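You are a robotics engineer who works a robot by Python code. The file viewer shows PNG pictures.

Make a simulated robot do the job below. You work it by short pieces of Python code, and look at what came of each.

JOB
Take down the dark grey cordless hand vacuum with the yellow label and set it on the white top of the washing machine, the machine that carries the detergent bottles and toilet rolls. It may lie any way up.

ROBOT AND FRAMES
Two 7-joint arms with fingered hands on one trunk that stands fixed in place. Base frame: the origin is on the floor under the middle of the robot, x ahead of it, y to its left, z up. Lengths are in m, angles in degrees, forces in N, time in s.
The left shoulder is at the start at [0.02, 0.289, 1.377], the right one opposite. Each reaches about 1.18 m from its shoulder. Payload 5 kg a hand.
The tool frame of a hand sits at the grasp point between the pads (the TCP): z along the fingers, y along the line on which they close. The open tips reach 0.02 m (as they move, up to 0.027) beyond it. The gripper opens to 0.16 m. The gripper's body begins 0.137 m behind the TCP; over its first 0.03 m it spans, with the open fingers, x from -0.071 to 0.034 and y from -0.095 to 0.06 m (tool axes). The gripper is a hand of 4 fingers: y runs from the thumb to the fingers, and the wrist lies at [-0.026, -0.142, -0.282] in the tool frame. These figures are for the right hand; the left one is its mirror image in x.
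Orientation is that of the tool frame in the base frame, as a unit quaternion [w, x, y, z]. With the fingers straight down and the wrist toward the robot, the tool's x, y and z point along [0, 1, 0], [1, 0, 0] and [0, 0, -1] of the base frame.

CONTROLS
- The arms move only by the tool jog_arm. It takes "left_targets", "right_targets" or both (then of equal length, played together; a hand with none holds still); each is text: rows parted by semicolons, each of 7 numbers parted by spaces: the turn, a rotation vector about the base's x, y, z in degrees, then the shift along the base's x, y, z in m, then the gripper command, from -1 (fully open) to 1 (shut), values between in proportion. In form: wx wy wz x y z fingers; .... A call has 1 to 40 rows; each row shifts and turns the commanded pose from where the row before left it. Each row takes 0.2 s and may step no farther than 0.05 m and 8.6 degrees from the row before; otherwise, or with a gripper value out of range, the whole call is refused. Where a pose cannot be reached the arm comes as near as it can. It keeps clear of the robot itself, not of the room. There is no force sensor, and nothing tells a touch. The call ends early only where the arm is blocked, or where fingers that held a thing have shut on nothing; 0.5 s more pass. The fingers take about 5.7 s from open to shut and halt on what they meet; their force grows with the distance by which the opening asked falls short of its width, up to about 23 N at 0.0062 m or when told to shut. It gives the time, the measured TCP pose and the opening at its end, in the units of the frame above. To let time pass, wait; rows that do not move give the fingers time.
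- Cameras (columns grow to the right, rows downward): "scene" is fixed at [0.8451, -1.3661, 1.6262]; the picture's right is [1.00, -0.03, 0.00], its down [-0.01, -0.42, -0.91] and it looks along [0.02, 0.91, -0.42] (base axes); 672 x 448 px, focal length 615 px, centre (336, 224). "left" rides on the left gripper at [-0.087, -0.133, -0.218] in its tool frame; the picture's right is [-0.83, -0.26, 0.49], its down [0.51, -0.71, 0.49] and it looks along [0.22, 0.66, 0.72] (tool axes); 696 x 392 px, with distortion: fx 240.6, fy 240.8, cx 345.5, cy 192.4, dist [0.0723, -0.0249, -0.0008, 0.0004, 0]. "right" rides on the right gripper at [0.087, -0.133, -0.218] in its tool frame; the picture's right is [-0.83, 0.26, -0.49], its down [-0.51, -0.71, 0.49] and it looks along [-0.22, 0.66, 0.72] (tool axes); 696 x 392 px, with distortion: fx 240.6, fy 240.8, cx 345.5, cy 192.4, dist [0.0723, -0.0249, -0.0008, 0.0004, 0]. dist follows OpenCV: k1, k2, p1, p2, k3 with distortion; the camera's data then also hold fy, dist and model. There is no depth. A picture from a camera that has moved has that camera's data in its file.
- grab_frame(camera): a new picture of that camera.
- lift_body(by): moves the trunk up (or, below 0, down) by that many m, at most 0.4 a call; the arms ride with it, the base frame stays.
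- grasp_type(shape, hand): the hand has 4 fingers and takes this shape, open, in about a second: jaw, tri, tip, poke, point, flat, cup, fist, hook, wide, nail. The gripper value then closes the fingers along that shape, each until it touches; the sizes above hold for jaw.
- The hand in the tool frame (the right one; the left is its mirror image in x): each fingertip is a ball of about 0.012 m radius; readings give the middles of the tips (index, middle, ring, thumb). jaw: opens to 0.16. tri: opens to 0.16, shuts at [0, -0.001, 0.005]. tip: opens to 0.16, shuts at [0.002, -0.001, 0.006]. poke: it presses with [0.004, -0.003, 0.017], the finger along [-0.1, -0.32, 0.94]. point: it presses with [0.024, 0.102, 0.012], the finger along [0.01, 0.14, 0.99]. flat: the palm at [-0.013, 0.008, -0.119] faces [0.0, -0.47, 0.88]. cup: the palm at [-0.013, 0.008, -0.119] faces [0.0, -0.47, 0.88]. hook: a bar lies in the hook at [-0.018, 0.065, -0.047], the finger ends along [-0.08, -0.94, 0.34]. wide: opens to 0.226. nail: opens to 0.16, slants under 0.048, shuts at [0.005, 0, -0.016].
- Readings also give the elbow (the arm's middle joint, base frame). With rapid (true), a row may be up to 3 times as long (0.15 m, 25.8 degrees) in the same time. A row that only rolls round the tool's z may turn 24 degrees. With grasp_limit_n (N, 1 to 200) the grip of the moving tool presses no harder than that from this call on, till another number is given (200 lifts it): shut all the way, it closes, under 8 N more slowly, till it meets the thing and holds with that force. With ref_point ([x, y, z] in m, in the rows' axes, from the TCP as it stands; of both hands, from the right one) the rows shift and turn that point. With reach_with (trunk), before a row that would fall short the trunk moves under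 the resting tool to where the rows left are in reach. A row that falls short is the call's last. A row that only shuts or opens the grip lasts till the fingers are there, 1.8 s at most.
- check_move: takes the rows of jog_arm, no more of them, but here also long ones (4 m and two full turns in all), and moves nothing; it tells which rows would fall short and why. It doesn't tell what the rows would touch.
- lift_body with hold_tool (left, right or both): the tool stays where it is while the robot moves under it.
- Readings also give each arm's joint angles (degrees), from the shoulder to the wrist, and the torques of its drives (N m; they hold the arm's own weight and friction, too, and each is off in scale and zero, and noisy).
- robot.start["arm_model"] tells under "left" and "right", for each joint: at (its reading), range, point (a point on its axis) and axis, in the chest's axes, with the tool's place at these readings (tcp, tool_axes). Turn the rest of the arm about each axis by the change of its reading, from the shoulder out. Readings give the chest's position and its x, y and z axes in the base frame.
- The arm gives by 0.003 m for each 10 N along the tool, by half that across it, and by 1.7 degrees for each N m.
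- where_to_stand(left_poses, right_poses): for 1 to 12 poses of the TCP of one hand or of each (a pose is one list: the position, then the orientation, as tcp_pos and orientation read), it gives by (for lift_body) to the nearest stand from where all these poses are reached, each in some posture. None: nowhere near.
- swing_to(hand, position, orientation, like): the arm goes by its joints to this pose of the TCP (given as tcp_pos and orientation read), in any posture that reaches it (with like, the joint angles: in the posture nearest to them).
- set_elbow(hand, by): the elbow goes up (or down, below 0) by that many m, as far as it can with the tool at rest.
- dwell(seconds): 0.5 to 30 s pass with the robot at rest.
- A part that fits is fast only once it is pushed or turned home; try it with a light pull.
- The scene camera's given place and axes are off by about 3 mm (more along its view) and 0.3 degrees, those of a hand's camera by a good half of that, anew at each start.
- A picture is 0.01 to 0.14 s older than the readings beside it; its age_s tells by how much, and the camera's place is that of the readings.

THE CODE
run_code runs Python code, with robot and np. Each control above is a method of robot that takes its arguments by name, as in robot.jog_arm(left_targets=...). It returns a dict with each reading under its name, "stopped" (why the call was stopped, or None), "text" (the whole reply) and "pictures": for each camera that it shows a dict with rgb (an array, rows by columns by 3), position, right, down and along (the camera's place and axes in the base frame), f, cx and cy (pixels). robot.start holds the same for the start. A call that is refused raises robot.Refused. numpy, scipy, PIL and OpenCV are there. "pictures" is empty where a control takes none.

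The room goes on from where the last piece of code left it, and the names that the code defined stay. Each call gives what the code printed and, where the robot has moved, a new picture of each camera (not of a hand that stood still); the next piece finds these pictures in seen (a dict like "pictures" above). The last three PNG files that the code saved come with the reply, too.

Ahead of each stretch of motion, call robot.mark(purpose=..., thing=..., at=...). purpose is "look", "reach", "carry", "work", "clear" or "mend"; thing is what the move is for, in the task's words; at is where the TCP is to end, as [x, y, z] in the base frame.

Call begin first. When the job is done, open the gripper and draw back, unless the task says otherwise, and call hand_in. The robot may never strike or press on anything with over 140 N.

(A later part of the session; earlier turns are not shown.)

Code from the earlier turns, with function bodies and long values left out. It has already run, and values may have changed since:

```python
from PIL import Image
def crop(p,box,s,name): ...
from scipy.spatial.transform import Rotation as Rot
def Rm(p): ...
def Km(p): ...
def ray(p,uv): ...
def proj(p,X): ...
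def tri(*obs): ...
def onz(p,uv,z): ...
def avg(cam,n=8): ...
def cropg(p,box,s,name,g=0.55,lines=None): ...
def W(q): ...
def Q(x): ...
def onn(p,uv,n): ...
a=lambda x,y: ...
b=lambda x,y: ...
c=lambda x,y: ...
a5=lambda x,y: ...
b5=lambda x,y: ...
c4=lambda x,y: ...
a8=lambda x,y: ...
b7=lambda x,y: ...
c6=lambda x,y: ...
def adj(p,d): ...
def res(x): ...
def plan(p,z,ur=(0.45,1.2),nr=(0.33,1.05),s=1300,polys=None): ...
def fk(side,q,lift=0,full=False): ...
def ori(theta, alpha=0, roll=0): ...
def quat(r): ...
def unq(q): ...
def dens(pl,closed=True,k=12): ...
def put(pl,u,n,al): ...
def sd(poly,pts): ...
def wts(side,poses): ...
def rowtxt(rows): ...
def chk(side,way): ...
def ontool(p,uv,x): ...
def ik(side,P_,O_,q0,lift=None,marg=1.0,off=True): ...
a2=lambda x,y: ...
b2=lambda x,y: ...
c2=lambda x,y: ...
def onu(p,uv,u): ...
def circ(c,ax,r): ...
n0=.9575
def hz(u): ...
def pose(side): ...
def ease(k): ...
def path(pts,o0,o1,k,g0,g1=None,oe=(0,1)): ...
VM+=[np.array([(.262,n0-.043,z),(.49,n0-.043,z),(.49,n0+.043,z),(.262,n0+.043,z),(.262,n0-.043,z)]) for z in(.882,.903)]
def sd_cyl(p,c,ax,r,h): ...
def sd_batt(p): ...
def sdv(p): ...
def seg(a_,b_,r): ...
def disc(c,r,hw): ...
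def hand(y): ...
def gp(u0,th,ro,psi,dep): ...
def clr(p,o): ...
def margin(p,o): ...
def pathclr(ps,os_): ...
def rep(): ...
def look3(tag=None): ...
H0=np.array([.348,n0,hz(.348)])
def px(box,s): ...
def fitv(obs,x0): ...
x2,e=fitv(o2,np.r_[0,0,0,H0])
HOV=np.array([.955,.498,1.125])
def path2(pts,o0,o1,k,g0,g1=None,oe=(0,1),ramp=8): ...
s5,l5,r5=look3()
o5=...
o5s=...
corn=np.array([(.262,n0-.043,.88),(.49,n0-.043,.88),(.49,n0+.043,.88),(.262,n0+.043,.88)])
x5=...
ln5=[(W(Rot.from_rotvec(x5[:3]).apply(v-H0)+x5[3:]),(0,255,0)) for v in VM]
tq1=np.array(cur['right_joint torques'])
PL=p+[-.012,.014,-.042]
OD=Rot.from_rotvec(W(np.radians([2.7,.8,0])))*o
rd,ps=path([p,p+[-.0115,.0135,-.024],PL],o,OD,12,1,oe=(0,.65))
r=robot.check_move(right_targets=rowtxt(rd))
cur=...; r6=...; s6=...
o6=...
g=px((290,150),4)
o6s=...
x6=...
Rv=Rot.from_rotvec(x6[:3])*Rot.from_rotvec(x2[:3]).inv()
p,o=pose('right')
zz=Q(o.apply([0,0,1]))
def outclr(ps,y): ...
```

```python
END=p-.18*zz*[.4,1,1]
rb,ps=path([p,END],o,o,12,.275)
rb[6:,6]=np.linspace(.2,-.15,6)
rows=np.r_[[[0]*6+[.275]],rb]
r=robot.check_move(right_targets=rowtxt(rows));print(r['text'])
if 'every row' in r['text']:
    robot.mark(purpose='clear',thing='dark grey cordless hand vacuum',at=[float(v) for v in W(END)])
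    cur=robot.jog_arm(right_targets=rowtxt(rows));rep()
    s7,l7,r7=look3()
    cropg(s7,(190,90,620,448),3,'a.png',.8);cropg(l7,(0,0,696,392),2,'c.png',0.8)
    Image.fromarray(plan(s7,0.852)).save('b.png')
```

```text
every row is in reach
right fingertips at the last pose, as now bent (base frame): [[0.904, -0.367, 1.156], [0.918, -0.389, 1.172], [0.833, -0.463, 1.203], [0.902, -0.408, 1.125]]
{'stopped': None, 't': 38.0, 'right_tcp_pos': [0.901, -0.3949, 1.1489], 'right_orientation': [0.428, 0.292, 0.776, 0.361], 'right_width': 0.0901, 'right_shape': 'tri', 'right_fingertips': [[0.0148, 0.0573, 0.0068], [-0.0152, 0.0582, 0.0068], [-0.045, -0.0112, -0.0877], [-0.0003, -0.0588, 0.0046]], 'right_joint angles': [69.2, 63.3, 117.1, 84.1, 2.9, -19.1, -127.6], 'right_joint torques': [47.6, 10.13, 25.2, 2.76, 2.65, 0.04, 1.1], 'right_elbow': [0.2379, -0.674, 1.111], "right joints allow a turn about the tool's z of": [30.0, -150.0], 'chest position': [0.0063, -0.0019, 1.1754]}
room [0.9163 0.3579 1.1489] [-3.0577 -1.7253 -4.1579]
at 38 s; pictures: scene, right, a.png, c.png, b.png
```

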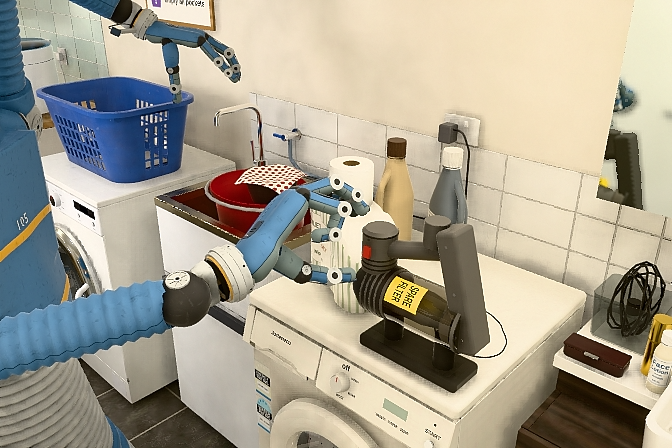

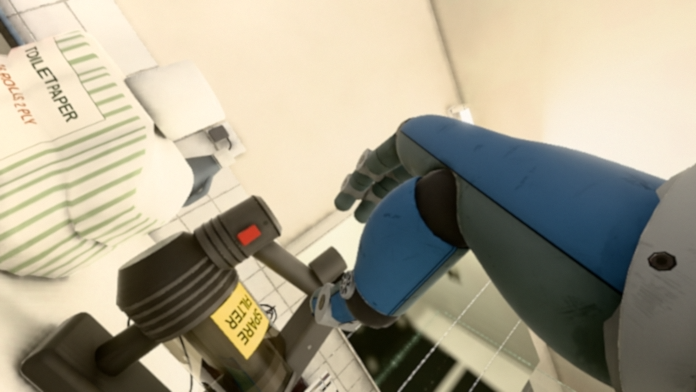

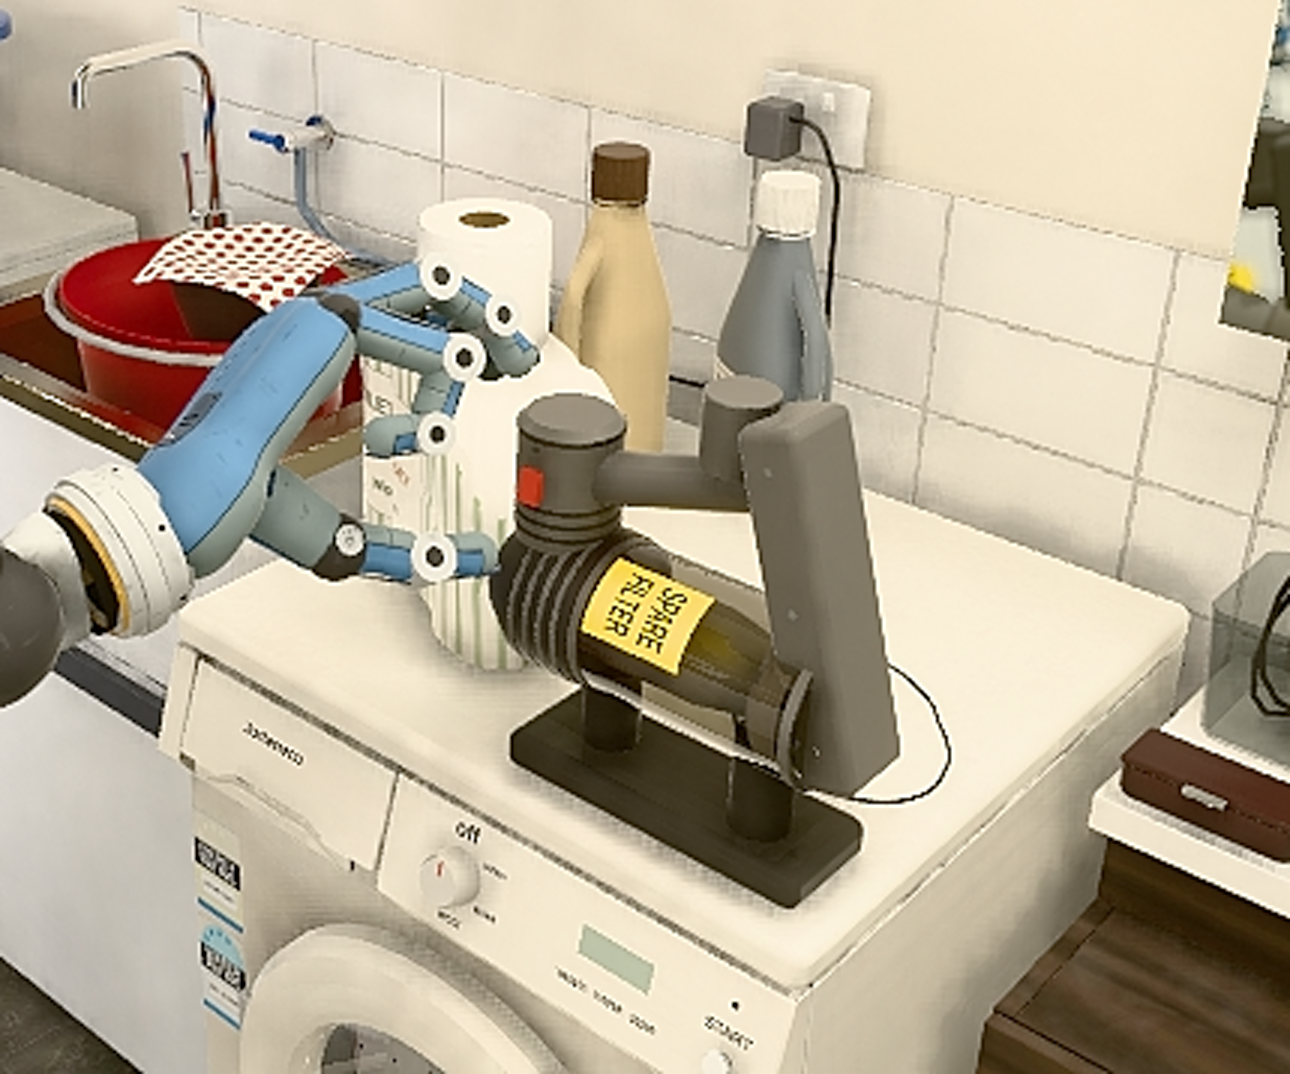

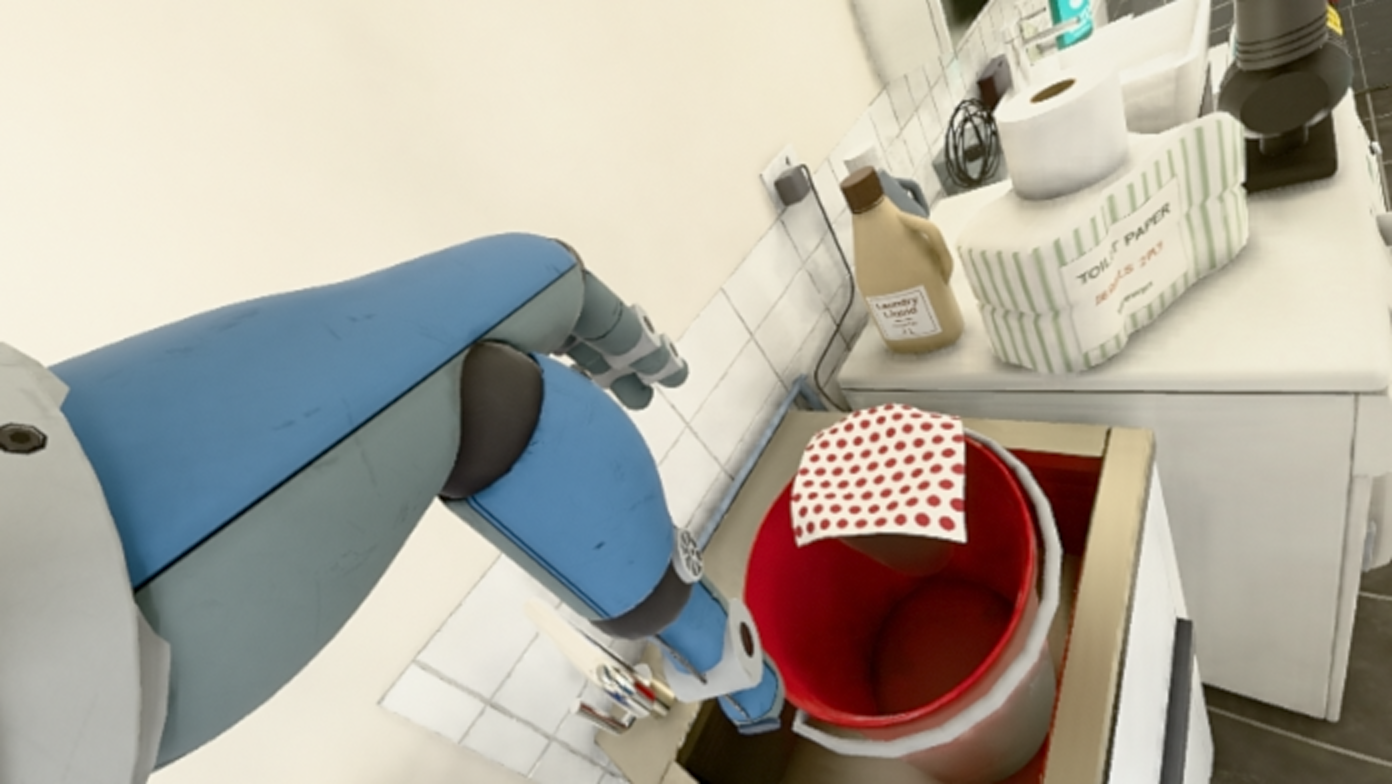

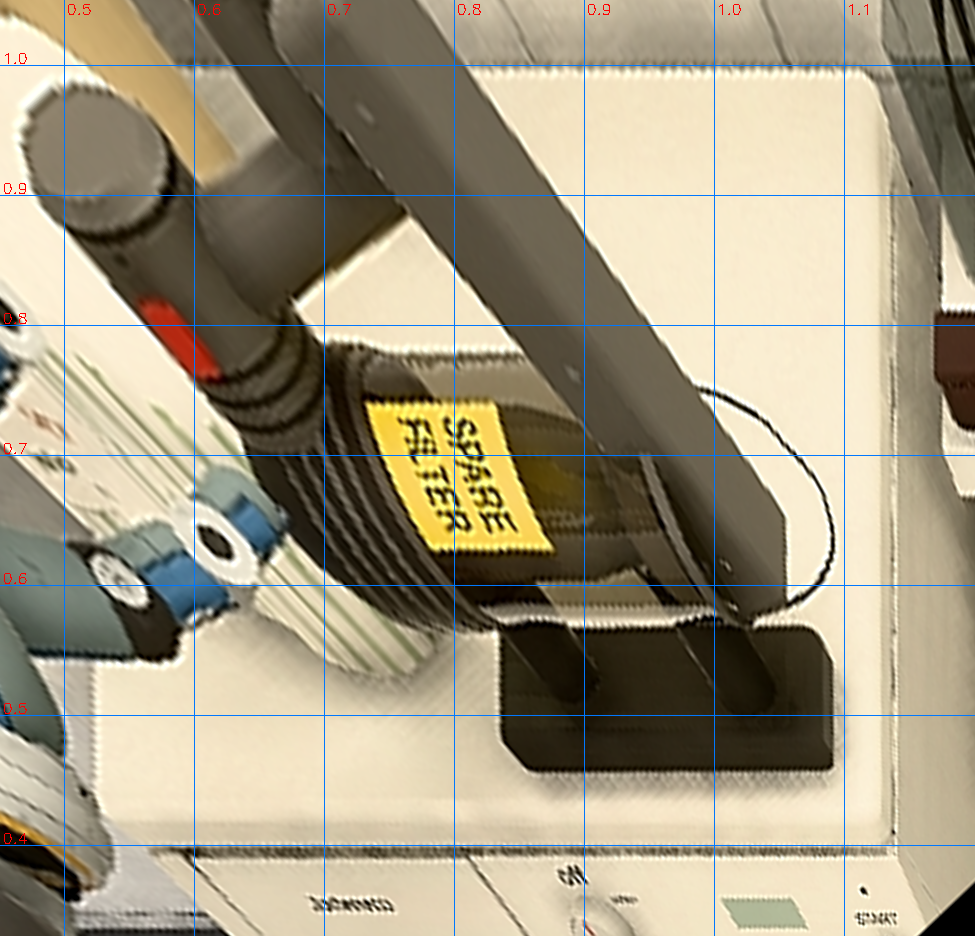

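Request:
hand_in()

```text
Handed in.
```

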